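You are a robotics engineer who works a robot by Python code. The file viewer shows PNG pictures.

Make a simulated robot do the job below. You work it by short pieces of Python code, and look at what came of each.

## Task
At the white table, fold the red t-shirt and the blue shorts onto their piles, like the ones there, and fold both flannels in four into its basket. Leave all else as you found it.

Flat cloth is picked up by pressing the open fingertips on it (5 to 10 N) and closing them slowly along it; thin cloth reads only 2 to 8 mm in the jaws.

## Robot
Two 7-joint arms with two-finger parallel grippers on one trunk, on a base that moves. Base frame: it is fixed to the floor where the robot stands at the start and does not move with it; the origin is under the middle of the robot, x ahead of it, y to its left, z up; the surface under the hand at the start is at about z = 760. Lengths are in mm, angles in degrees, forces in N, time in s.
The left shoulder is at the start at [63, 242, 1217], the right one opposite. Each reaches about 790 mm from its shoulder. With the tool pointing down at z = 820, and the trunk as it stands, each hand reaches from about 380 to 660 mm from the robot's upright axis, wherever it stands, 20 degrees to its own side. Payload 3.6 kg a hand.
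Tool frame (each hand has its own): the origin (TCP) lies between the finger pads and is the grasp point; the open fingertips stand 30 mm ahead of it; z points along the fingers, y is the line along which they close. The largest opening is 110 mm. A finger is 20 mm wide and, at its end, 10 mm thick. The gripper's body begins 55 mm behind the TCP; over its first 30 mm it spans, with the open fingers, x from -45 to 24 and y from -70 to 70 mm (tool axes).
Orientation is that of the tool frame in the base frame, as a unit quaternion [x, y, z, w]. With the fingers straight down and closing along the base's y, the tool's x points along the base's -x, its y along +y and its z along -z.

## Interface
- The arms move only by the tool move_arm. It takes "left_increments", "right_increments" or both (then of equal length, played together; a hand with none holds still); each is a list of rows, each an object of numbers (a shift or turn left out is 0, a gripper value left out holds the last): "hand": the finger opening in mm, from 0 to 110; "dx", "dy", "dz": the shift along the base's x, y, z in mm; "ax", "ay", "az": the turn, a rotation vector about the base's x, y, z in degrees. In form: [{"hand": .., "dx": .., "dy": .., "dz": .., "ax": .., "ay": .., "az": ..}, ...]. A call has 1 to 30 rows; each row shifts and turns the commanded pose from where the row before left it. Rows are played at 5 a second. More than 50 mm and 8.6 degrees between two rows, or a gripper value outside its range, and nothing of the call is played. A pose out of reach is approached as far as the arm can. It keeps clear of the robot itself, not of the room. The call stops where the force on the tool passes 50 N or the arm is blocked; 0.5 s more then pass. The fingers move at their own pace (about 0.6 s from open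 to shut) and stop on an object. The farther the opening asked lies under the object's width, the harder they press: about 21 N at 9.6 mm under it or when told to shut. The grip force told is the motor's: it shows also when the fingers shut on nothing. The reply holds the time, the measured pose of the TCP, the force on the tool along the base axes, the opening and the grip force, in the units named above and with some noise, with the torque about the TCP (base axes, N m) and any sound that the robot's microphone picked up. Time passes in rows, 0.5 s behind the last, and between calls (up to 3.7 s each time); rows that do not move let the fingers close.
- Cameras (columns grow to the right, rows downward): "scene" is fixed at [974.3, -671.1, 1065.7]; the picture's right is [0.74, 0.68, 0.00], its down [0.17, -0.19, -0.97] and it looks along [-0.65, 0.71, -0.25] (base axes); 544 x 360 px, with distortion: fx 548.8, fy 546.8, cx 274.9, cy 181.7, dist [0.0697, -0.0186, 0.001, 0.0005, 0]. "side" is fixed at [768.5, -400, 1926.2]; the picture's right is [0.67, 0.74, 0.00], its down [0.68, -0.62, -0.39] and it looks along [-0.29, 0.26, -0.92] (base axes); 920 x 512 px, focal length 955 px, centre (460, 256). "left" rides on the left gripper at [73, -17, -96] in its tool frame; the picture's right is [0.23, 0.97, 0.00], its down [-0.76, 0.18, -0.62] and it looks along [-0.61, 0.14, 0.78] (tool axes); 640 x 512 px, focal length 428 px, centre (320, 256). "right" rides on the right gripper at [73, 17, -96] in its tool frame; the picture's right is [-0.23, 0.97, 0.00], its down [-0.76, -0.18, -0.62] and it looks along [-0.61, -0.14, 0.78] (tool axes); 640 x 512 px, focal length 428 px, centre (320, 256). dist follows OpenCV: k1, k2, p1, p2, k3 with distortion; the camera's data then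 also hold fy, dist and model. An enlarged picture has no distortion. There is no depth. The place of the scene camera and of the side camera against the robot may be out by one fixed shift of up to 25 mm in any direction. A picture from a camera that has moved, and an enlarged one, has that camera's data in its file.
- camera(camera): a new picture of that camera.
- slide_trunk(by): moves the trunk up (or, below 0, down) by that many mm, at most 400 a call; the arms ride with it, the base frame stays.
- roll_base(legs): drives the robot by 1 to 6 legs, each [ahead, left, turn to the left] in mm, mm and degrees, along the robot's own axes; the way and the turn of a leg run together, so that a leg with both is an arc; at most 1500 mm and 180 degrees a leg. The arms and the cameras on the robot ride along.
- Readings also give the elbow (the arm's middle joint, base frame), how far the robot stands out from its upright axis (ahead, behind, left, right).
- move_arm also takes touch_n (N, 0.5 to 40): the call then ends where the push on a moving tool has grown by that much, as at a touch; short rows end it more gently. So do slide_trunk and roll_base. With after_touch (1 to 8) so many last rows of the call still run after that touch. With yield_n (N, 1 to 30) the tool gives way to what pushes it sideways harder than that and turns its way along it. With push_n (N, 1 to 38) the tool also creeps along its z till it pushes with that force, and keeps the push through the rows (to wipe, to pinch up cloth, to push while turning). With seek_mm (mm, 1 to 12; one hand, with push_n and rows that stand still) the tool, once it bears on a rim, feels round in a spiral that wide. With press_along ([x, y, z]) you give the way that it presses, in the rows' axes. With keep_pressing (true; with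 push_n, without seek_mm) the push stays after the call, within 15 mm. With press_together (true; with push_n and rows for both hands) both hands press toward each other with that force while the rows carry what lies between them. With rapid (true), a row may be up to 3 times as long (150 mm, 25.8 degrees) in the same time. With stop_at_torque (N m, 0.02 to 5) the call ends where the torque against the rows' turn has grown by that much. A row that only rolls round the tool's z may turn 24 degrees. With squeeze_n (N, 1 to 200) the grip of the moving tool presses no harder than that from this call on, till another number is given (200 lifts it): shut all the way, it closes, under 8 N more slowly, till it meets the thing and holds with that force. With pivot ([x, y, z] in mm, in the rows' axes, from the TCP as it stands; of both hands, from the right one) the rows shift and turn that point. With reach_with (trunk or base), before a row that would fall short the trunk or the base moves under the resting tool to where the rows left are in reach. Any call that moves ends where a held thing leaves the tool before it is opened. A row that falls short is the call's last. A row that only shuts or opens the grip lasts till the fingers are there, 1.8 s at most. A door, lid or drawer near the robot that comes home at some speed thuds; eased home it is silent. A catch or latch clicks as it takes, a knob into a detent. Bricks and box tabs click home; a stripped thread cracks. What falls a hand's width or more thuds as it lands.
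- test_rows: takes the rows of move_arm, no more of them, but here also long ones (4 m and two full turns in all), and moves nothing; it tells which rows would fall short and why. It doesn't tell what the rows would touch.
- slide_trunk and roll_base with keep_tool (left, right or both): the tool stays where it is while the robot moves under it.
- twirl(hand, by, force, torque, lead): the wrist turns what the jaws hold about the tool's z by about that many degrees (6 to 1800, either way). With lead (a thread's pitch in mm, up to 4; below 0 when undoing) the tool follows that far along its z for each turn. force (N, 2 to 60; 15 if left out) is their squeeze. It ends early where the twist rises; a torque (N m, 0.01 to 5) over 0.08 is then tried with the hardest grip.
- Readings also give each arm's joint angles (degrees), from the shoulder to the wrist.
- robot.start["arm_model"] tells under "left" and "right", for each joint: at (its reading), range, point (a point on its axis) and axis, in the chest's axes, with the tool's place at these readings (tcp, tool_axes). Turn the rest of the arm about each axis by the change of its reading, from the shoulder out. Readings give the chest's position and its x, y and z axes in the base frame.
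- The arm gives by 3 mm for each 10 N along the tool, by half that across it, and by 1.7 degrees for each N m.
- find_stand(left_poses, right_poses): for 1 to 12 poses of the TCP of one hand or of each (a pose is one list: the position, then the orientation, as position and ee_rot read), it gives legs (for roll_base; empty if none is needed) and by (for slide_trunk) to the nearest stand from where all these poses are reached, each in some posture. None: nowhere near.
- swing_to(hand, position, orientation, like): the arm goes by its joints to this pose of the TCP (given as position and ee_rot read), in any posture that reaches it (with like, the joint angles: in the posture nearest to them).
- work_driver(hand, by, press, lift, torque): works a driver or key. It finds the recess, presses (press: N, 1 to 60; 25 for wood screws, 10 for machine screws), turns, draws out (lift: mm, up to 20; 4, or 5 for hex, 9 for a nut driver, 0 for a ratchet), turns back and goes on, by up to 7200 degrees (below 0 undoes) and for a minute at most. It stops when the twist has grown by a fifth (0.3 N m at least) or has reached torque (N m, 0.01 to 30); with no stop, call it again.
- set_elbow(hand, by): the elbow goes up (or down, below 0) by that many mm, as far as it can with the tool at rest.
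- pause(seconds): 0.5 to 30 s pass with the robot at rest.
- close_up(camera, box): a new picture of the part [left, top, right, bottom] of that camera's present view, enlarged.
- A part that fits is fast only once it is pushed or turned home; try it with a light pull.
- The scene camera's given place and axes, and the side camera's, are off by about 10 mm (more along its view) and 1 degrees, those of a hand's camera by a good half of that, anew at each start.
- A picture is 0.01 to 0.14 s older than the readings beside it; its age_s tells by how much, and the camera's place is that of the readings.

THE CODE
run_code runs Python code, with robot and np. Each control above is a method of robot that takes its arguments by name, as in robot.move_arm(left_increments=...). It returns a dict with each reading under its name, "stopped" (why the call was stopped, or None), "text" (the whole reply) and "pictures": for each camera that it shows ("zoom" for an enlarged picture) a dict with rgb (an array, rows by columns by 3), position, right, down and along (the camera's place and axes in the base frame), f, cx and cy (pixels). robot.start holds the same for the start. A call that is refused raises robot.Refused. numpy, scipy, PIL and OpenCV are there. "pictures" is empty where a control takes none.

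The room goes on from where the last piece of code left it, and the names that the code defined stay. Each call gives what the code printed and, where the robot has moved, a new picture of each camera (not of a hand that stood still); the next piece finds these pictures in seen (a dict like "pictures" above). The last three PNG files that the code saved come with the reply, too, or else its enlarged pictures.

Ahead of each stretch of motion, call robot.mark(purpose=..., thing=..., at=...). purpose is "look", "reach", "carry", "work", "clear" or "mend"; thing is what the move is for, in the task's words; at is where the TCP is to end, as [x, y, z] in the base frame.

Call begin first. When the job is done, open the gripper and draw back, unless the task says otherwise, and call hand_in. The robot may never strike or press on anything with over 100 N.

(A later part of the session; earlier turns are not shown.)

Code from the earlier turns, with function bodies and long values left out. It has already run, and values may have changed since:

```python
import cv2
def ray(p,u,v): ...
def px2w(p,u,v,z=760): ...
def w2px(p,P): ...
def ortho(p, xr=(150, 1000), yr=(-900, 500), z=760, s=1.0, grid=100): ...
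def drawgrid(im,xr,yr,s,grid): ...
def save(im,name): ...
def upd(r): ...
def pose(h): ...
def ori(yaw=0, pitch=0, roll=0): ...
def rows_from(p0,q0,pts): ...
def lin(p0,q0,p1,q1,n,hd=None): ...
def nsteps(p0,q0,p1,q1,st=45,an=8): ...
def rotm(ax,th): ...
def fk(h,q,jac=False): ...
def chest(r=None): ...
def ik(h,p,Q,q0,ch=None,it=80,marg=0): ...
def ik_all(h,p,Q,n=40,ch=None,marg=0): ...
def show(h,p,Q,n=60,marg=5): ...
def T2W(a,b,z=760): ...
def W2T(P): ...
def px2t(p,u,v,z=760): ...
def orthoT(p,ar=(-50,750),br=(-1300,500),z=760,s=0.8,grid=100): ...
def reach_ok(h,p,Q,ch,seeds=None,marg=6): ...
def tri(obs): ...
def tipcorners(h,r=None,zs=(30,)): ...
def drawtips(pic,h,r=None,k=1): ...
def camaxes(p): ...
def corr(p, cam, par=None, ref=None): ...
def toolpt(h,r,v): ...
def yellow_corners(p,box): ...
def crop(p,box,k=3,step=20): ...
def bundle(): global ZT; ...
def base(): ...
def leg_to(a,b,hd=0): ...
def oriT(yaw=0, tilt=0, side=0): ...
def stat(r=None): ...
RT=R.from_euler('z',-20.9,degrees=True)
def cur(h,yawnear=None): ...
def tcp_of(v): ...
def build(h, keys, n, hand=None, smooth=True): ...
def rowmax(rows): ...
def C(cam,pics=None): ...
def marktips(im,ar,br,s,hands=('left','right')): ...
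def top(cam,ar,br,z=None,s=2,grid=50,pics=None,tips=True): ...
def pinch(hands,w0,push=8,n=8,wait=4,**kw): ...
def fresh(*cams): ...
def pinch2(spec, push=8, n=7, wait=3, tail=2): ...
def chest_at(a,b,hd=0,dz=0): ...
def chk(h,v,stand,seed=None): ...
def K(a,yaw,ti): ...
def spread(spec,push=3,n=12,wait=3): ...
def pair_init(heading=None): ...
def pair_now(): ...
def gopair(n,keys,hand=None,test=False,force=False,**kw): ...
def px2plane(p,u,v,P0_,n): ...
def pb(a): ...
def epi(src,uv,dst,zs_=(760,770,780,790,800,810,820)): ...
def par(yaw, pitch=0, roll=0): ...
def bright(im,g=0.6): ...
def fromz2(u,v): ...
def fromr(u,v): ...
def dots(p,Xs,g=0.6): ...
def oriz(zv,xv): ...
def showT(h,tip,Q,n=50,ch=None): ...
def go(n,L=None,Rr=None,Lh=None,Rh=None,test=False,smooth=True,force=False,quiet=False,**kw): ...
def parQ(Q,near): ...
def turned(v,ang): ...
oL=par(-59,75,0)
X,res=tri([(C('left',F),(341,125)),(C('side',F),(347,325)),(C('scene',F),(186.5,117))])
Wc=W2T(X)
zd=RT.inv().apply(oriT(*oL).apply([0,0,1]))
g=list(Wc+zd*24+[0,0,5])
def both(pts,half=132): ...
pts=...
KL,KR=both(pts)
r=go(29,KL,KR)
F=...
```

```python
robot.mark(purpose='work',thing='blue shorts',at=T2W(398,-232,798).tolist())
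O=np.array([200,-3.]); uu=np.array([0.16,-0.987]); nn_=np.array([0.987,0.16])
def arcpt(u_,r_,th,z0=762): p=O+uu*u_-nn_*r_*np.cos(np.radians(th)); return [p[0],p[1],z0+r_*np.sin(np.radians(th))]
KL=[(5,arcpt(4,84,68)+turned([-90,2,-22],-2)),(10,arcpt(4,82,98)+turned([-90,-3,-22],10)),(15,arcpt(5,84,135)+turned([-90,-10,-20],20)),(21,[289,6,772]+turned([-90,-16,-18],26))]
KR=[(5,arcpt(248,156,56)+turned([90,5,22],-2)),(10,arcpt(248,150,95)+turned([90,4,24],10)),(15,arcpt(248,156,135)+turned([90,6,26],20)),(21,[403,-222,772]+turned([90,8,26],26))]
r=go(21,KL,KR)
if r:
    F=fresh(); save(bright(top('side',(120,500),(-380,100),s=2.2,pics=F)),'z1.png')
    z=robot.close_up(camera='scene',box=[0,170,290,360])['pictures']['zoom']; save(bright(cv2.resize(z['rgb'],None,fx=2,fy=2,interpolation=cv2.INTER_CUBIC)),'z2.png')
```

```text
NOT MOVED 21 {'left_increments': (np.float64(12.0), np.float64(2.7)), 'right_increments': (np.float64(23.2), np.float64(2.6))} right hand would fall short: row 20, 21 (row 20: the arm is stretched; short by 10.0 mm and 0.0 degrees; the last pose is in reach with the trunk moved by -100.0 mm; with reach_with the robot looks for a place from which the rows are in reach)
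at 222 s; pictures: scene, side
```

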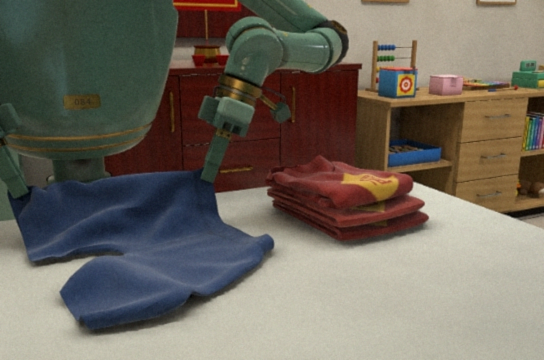

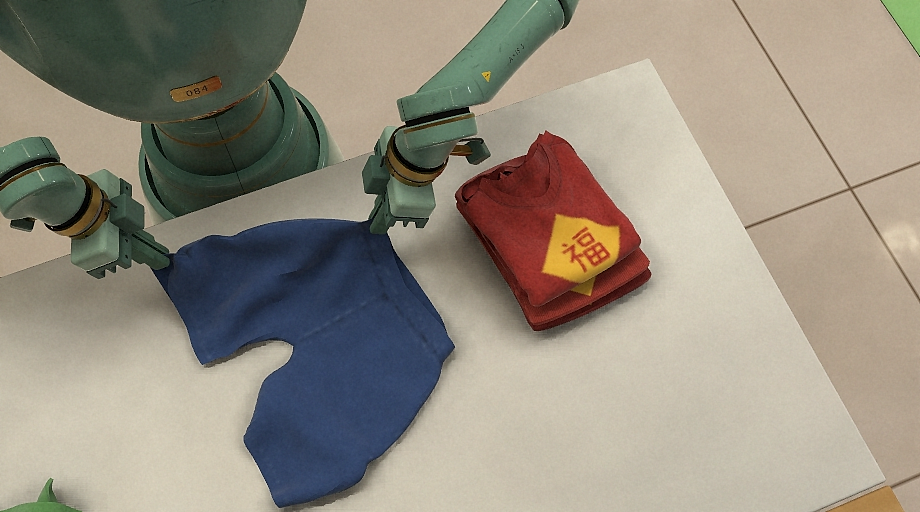

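```python
KR=[(5,arcpt(248,156,56)+turned([90,6,22],-2)),(10,arcpt(248,150,95)+turned([90,9,22],10)),(15,arcpt(248,156,135)+turned([90,15,21],20)),(21,[403,-222,774]+turned([90,20,20],26))]
r=go(21,KL,KR)
if r:
    F=fresh(); save(bright(top('side',(120,500),(-380,100),s=2.2,pics=F)),'z1.png')
    z=robot.close_up(camera='scene',box=[0,170,290,360])['pictures']['zoom']; save(bright(cv2.resize(z['rgb'],None,fx=2,fy=2,interpolation=cv2.INTER_CUBIC)),'z2.png')
```

```text
t 226.4 stopped None base [-207.9 -164.5   -0.2] chest z 1218.9
  left tip [289.    5.6 772.6] w 3.6 gf 5.9 F [0.0, -0.6, -0.3] q [48, 31, -53, 74, 102, -94, -6]
  right tip [ 403.3 -222.5  773.8] w 2.4 gf 20.5 F [-1.2, 0.0, 1.7] q [55, 5, -39, 44, 77, -79, -81]
  > left joints allow a turn about the tool's z of: [160.0, -180.0] | right joints allow a turn about the tool's z of: [260.0, -90.0]
at 226 s; pictures: scene, right, left, side, z1.png, z2.png
```

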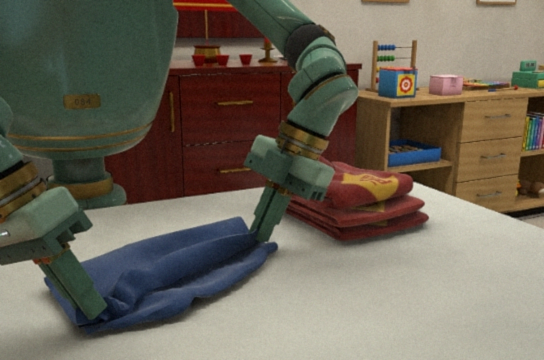

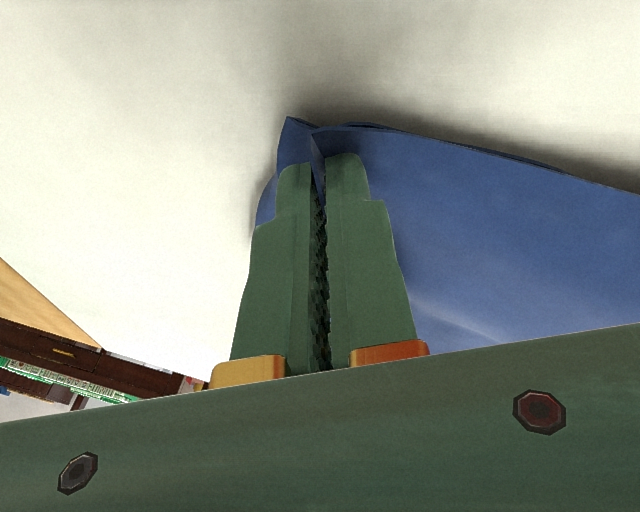

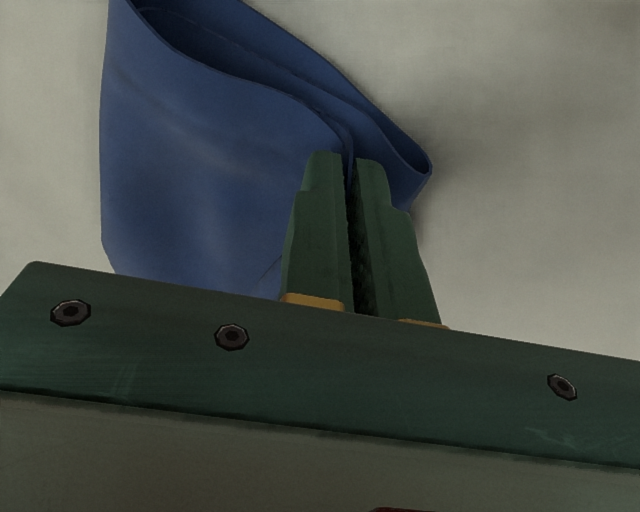

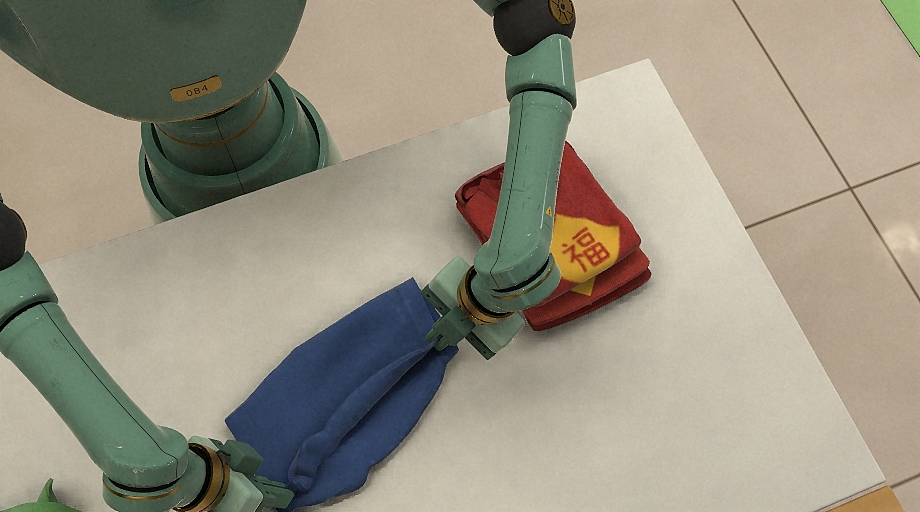

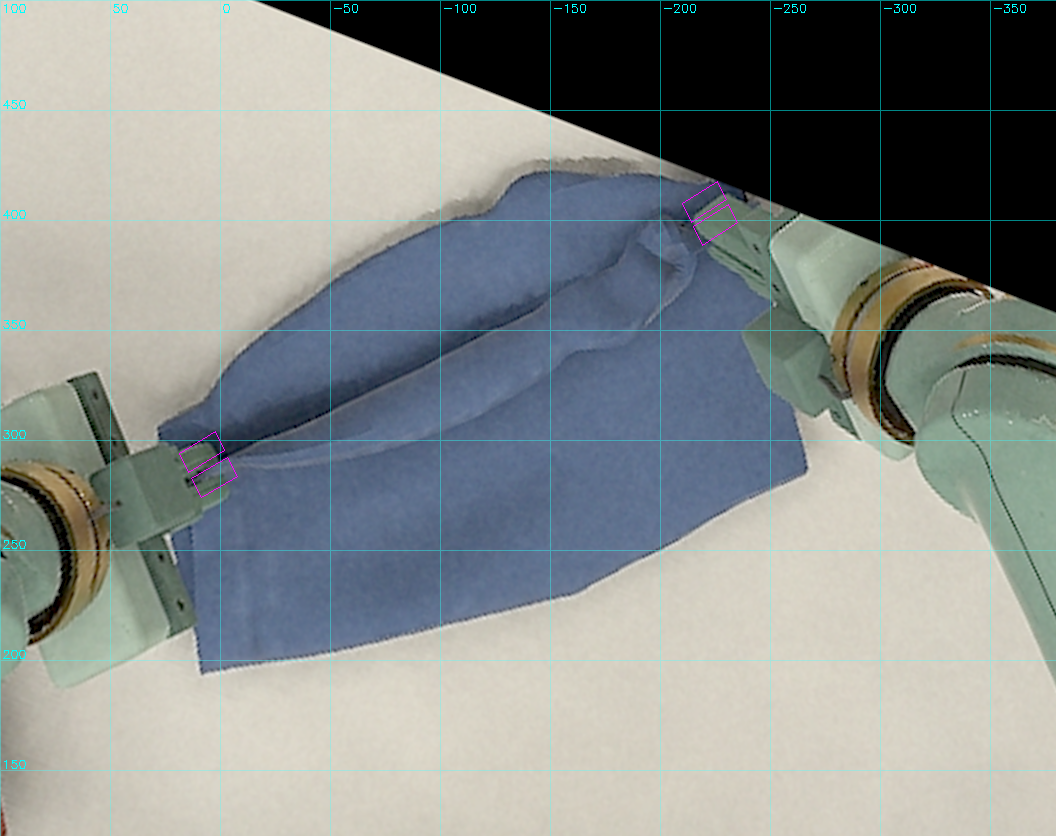

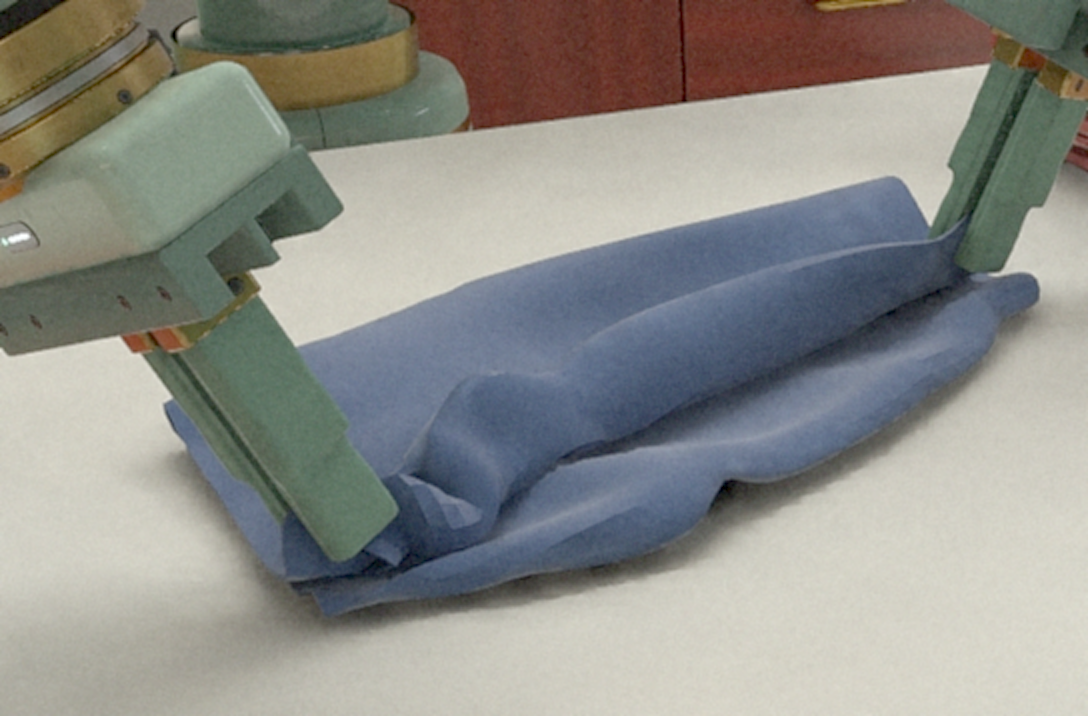

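```python
robot.mark(purpose='clear',thing='blue shorts',at=T2W(400,-235,850).tolist())
KL=[(3,[298,10,776]+turned([-90,-10,-18],26)),(6,[312,17,783]+turned([-90,-6,-16],26)),(10,[305,5,830]+turned([-90,-4,-8],22))]
KR=[(3,[412,-219,780]+turned([90,20,20],26)),(6,[422,-216,790]+turned([90,20,20],26)),(10,[405,-240,835]+turned([90,16,16],26))]
r=go(10,KL,KR,[(1,10),(3,26)],[(1,10),(3,26)])
if r:
    F=fresh(); save(bright(top('side',(120,500),(-380,100),s=2.2,pics=F,z=765)),'z1.png')
    z=robot.close_up(camera='scene',box=[0,170,290,360])['pictures']['zoom']; save(bright(cv2.resize(z['rgb'],None,fx=2,fy=2,interpolation=cv2.INTER_CUBIC)),'z2.png')
```

```text
t 228.9 stopped None base [-207.9 -164.5   -0.2] chest z 1218.9
  left tip [304.7   5.4 829.8] w 26.4 gf 0.2 F [0.0, -0.5, -0.3] q [57, 32, -59, 85, 96, -105, 9]
  right tip [ 405.2 -239.8  835. ] w 26.4 gf 0.0 F [-0.3, -0.1, 0.2] q [58, 8, -40, 55, 79, -95, -64]
  > left joints allow a turn about the tool's z of: [180.0, -160.0] | right joints allow a turn about the tool's z of: [240.0, -100.0]
at 229 s; pictures: scene, right, left, side, z1.png, z2.png
```

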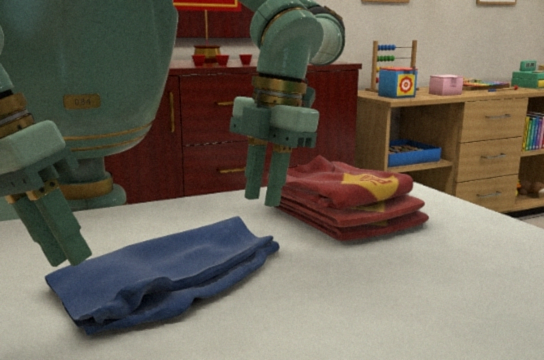

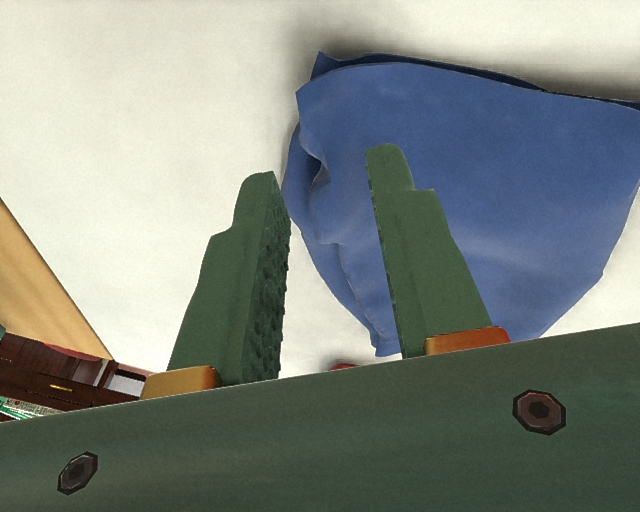

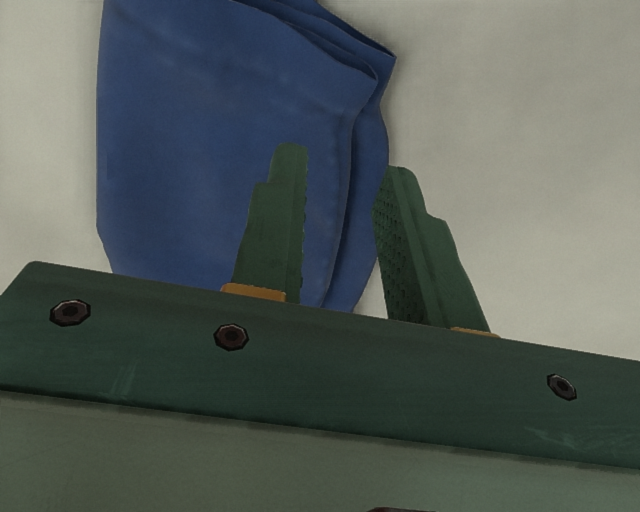

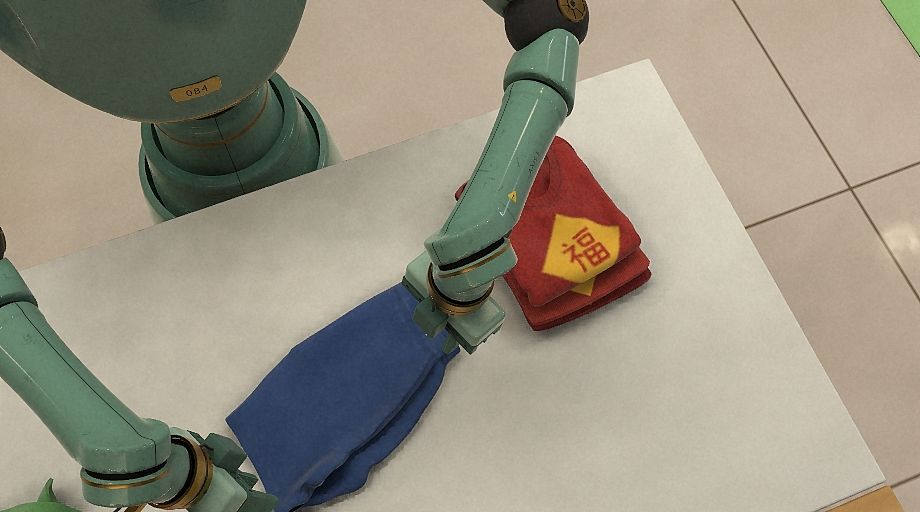

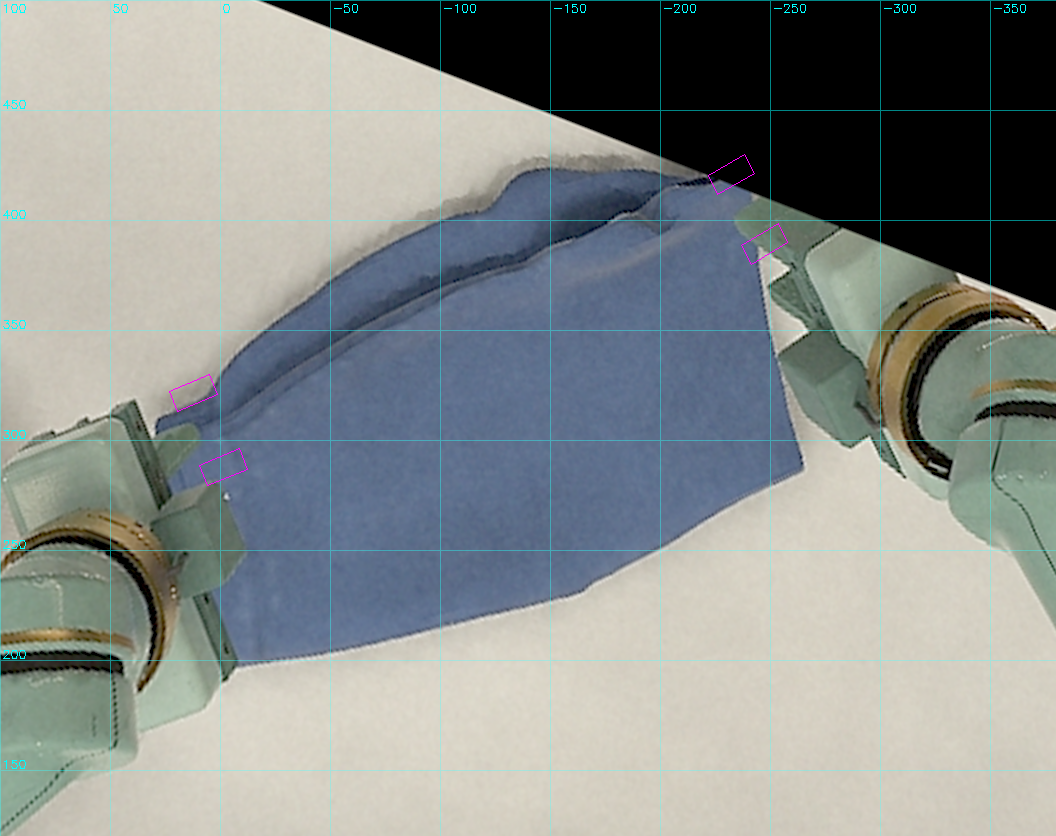

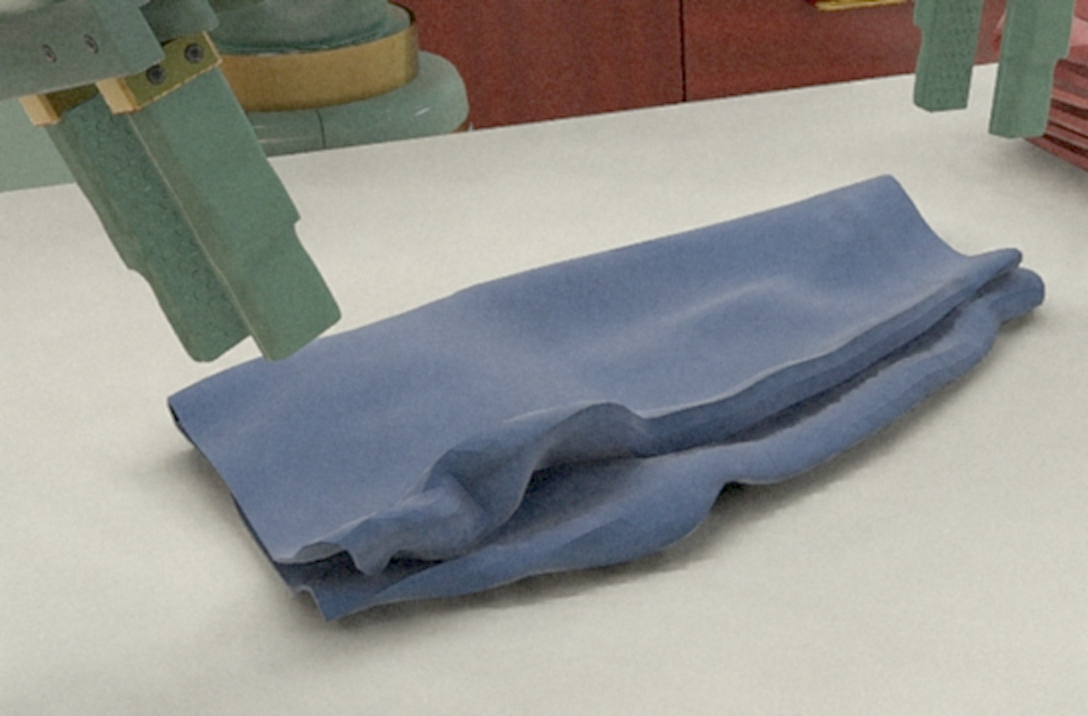

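```python
robot.mark(purpose='work',thing='blue shorts',at=T2W(315,-128,796).tolist())
oS=turned([-90,3,-3],18)
KL=[(6,[326,-100,805]+oS),(10,[330,-125,767]+oS)]
KR=[(10,[400,-300,860,130,5,8])]
r=go(10,KL,KR,[(1,24),(5,6)],[(1,26),(8,44)])
hd=np.radians(18)
if r: r=spread({'left':(6,110,(-16*np.cos(hd),-16*np.sin(hd),2))},push=3,n=14,wait=3)
F=fresh(); save(bright(top('side',(100,480),(-380,100),s=2.2,pics=F,z=765)),'z1.png')
z=robot.close_up(camera='scene',box=[0,170,290,360])['pictures']['zoom']; save(bright(cv2.resize(z['rgb'],None,fx=2,fy=2,interpolation=cv2.INTER_CUBIC)),'z2.png')
```

```text
t 231.3 stopped None base [-207.9 -164.5   -0.2] chest z 1218.9
  left tip [ 330.7 -125.1  766.6] w 6.4 gf 0.1 F [0.0, -0.2, -0.1] q [59, 6, -68, 59, 78, -96, 5]
  right tip [ 400.6 -300.4  859.9] w 44.4 gf 0.0 F [-0.1, 0.1, 0.3] q [62, 12, -44, 60, 82, -110, -65]
  > left joints allow a turn about the tool's z of: [180.0, -170.0] | right joints allow a turn about the tool's z of: [270.0, -100.0]
t 235.1 stopped None base [-207.9 -164.5   -0.2] chest z 1218.9
  left tip [ 316.1 -129.2  762.6] w 109.6 gf 0.0 F [1.8, -0.7, 4.0] q [58, 7, -68, 64, 77, -97, 8]
  right tip [ 400.5 -300.2  859.8] w 44.4 gf 0.1 F [-0.2, 0.0, 0.3] q [62, 12, -44, 60, 82, -110, -65]
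  > left joints allow a turn about the tool's z of: [180.0, -180.0]
at 235 s; pictures: scene, right, left, side, z1.png, z2.png
```

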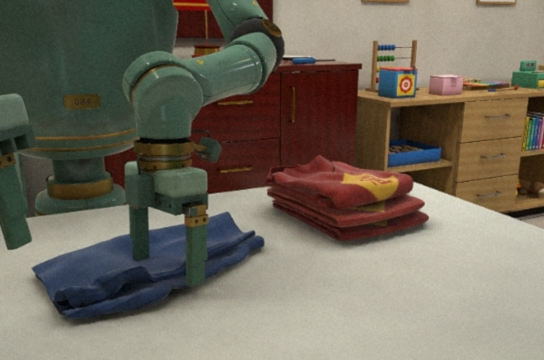

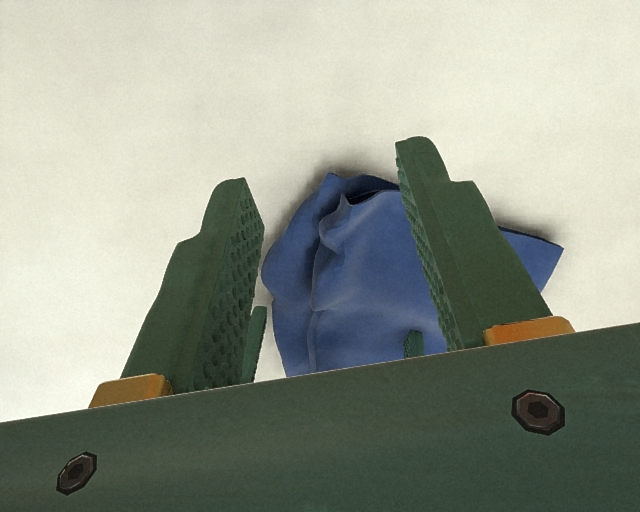

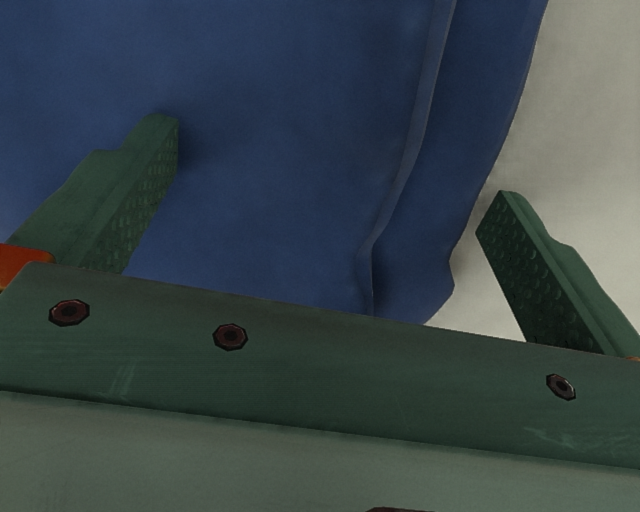

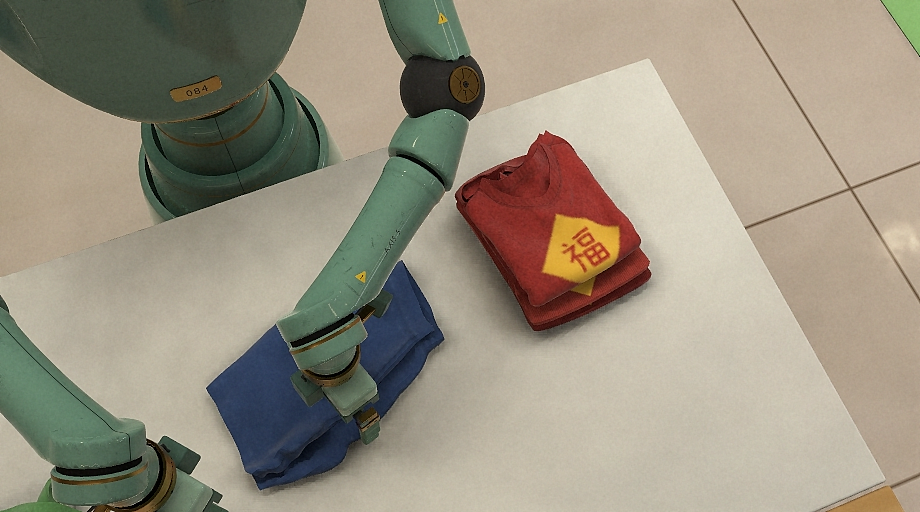

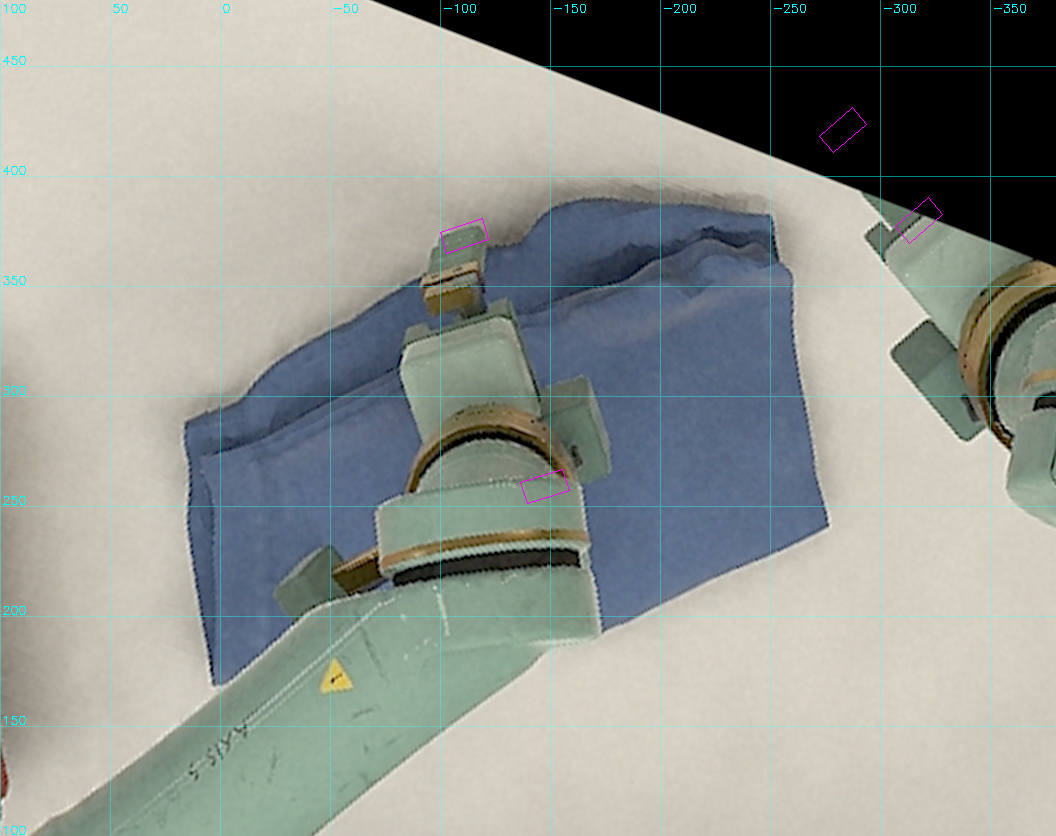

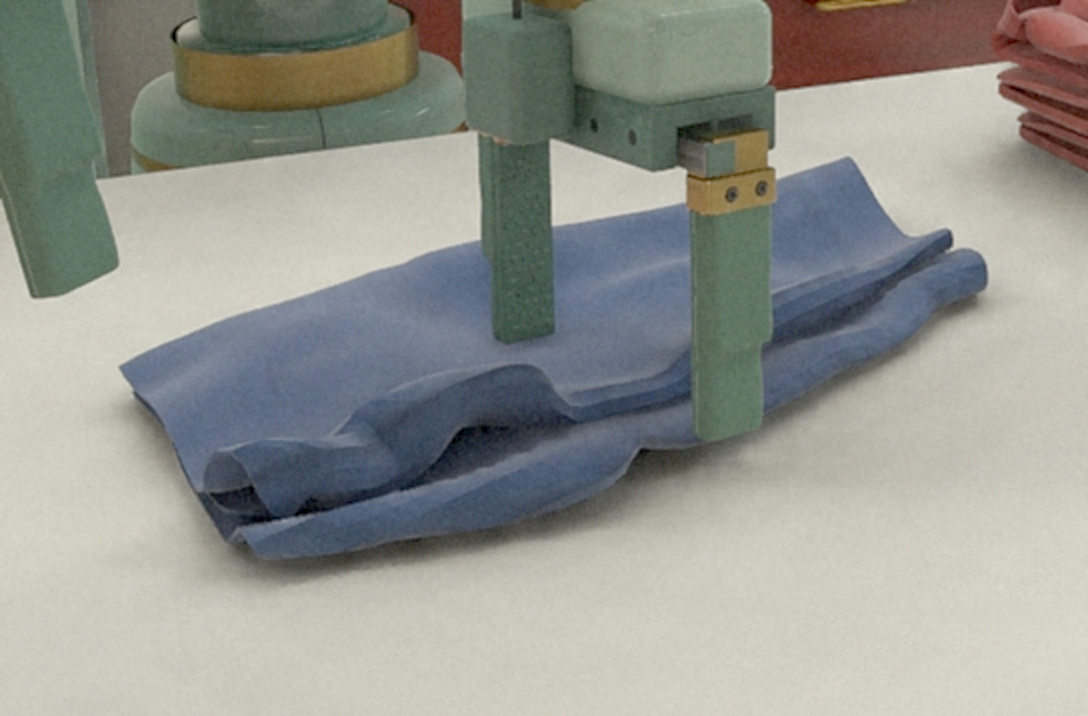

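```python
Zsc=corr(z,'scene'); zs3=corr(robot.close_up(camera='side',box=[220,385,400,500])['pictures']['zoom'],'side')
ZR=corr(robot.close_up(camera='right',box=[240,150,500,358])['pictures']['zoom'],'right',ref=F['right'])
Xs=[]
for uv in [(260,183),(210,193),(287,201),(112,226)]:
    for z_ in (770,780,790):
        Xs.append(px2w(Zsc,*uv,z_))
    print(uv,[W2T(x).round().tolist() for x in Xs[-3:]])
save(dots(zs3,Xs),'z1.png'); save(cv2.resize(dots(ZR,Xs),None,fx=1.5,fy=1.5,interpolation=cv2.INTER_CUBIC),'z2.png')
```

```text
(260, 183) [[304.0, -158.0, 770.0], [326.0, -162.0, 780.0], [349.0, -167.0, 790.0]]
(210, 193) [[306.0, -190.0, 770.0], [328.0, -193.0, 780.0], [350.0, -196.0, 790.0]]
(287, 201) [[338.0, -149.0, 770.0], [359.0, -153.0, 780.0], [380.0, -158.0, 790.0]]
(112, 226) [[328.0, -250.0, 770.0], [349.0, -252.0, 780.0], [371.0, -253.0, 790.0]]
at 235 s; pictures: z1.png, z2.png
```

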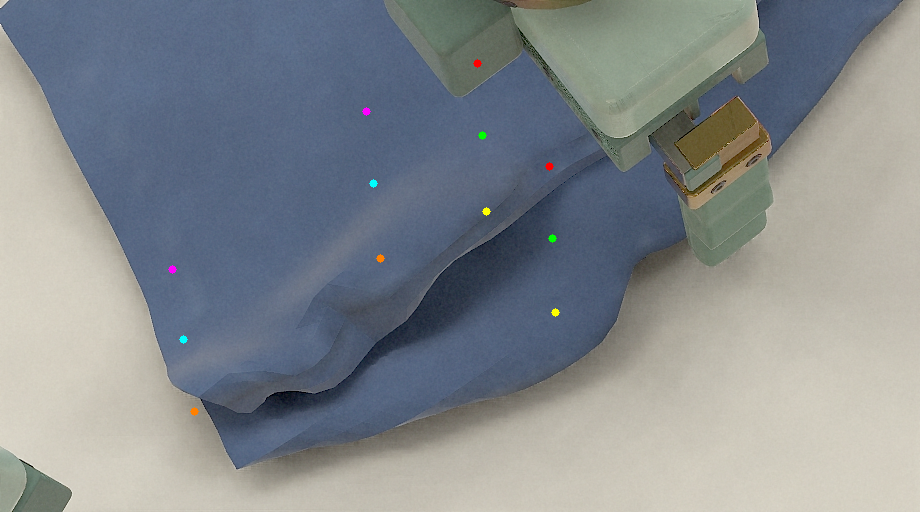

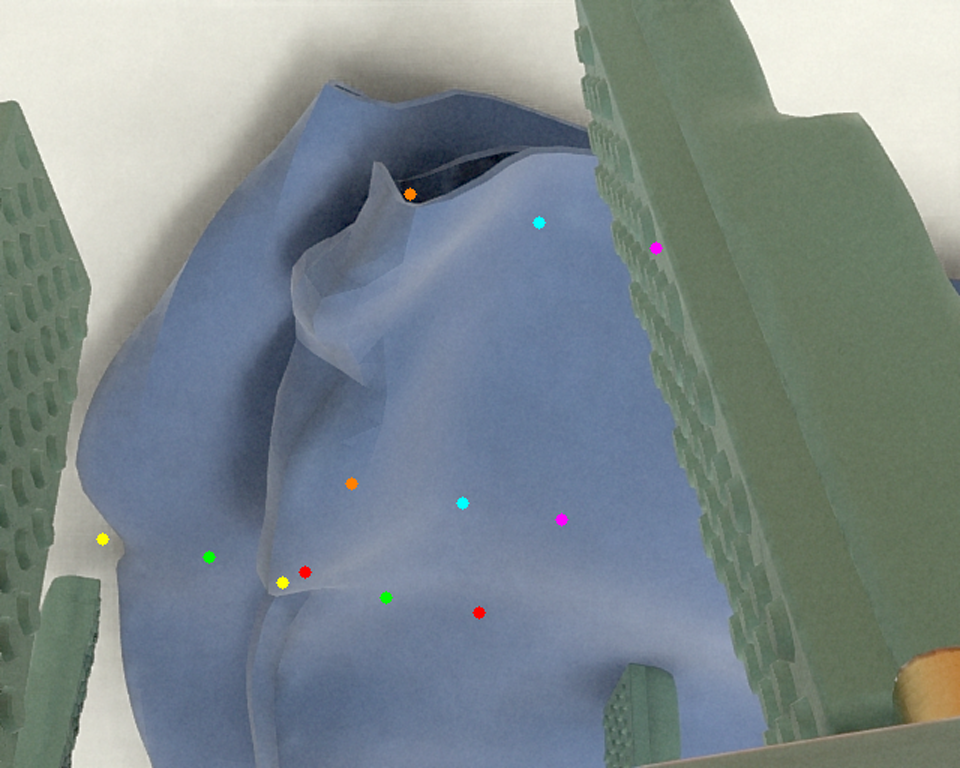

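```python
robot.mark(purpose='mend',thing='blue shorts',at=T2W(335,-180,802).tolist())
oH=turned([-90,0,-10],25); oP=turned([90,14,10],18)
KL=[(3,[316,-127,800]+oS),(9,[332,-48,792]+oH),(13,[332,-44,761.5]+oH)]
KR=[(5,[375,-255,840,120,10,10]),(10,[336,-182,808]+oP),(13,[341,-177,773]+oP)]
r=go(13,KL,KR,[(3,110),(8,0)],[(1,42)])
if r:
    r=upd(robot.move_arm(left_increments=[{'dz':0}]*4,push_n=4,keep_pressing=True)); stat()
    zr=robot.close_up(camera='right',box=[170,40,490,296])['pictures']['zoom']; save(bright(cv2.resize(zr['rgb'],None,fx=1.5,fy=1.5,interpolation=cv2.INTER_CUBIC)),'z1.png')
```

```text
t 238.3 stopped None base [-207.9 -164.5   -0.2] chest z 1218.9
  left tip [331.4 -43.7 759.9] w 0.0 gf 16.5 F [0.2, -0.4, -0.2] q [54, 20, -61, 70, 80, -91, 3]
  right tip [ 341.1 -177.2  773.8] w 41.2 gf 0.0 F [-0.4, 0.3, 1.8] q [48, 4, -50, 66, 63, -91, -41]
  > left joints allow a turn about the tool's z of: [170.0, -170.0] | right joints allow a turn about the tool's z of: [170.0, -130.0]
t 239.3 stopped None base [-207.9 -164.5   -0.2] chest z 1219.0
  left tip [331.8 -44.4 757.4] w 0.0 gf 15.6 F [-0.1, 0.8, 5.4] q [54, 20, -61, 69, 80, -91, 2]
  right tip [ 340.8 -177.3  773.8] w 41.2 gf 0.0 F [-0.1, 0.6, 1.7] q [48, 4, -50, 66, 63, -91, -41]
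  > left joints allow a turn about the tool's z of: [170.0, -170.0]
at 239 s; pictures: scene, right, left, side, z1.png
```

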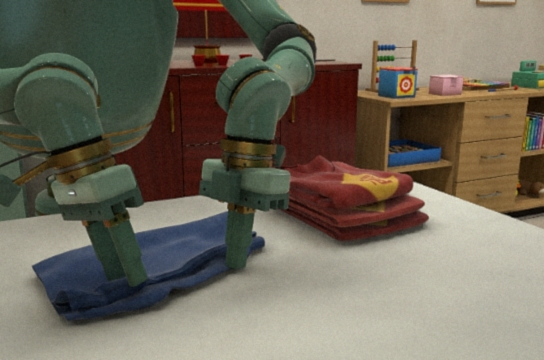

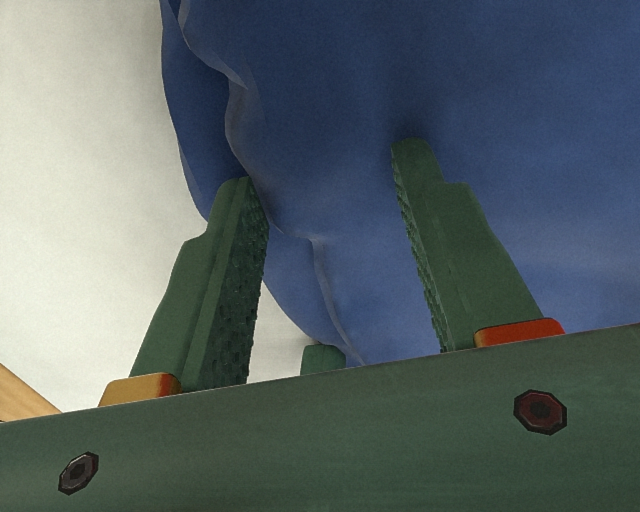

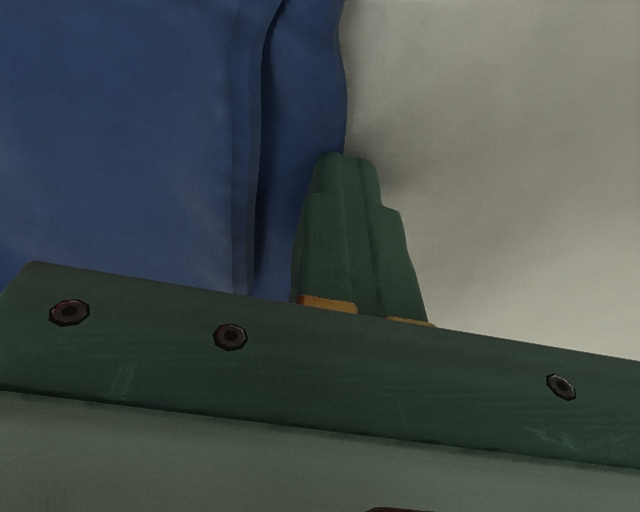

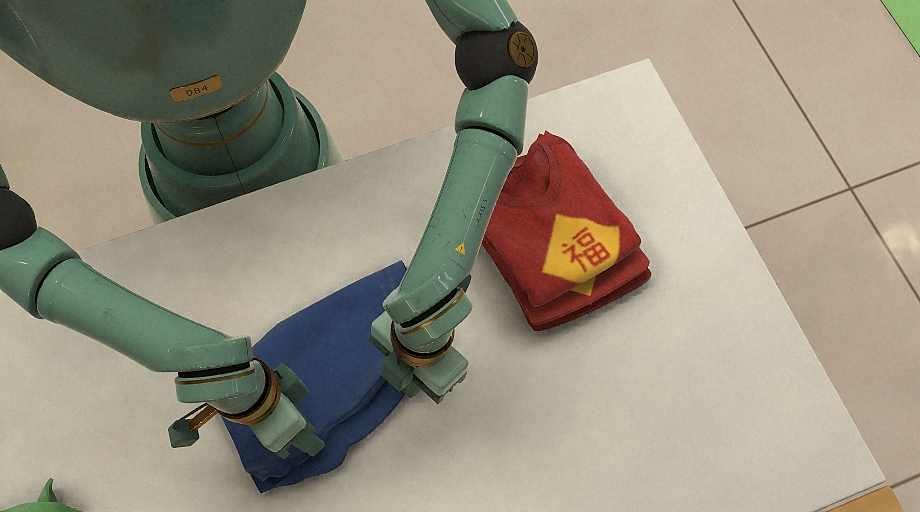

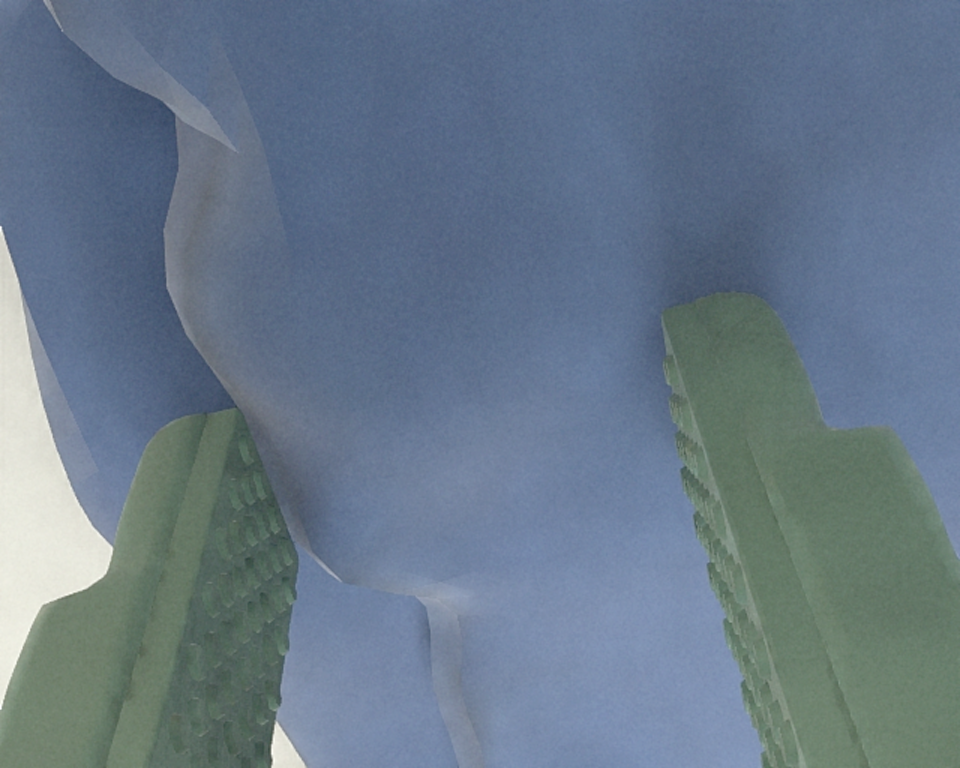

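```python
oP2=turned([90,3,8],18); n18=np.array([np.cos(np.radians(18)),np.sin(np.radians(18))])
p1=np.array([341,-177.])+n18*3
r=go(9,None,[(1,[*(p1+n18*1),774]+turned([90,10,10],18)),(3,[*p1,770.5]+oP2),(8,[*(p1-n18*4),771]+oP2),(9,[*(p1-n18*4),771]+oP2)],None,[(1,46),(3,46),(8,0)],smooth=False)
zr=robot.close_up(camera='right',box=[170,40,490,296])['pictures']['zoom']; save(bright(cv2.resize(zr['rgb'],None,fx=1.5,fy=1.5,interpolation=cv2.INTER_CUBIC)),'z1.png')
if r and r['right_grip_width']>1.2:
    p2=p1+n18*30
    r=go(9,None,[(3,[*(p1+n18*2),790]+turned([90,4,8],18)),(7,[*(p2-n18*2),788]+turned([90,6,8],18)),(9,[*p2,776]+turned([90,6,8],18))])
    F=fresh(); save(bright(top('side',(100,480),(-380,100),s=2.2,pics=F,z=765)),'z3.png')
    z=robot.close_up(camera='scene',box=[0,170,290,360])['pictures']['zoom']; save(bright(cv2.resize(z['rgb'],None,fx=2,fy=2,interpolation=cv2.INTER_CUBIC)),'z2.png')
```

```text
t 242.6 stopped None base [-207.9 -164.5   -0.2] chest z 1218.9
  left tip [332.1 -44.5 757.5] w 0.0 gf 15.8 F [-0.3, 0.2, 3.6] q [54, 20, -61, 69, 80, -91, 2]
  right tip [ 340.  -177.5  770.6] w 3.2 gf 10.0 F [-0.3, 0.1, 0.8] q [55, -3, -49, 50, 70, -99, -41]
  > right joints allow a turn about the tool's z of: [230.0, -130.0]
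t 244.7 stopped None base [-207.9 -164.5   -0.2] chest z 1218.9
  left tip [332.2 -44.5 757.5] w 0.0 gf 15.6 F [-0.4, 0.0, 3.3] q [54, 20, -61, 69, 80, -91, 2]
  right tip [ 372.3 -166.8  776.1] w 3.2 gf 10.5 F [-0.5, 0.1, 0.5] q [61, -8, -48, 37, 66, -90, -49]
  > right joints allow a turn about the tool's z of: [230.0, -120.0]
at 245 s; pictures: scene, right, side, z1.png, z3.png, z2.png
```

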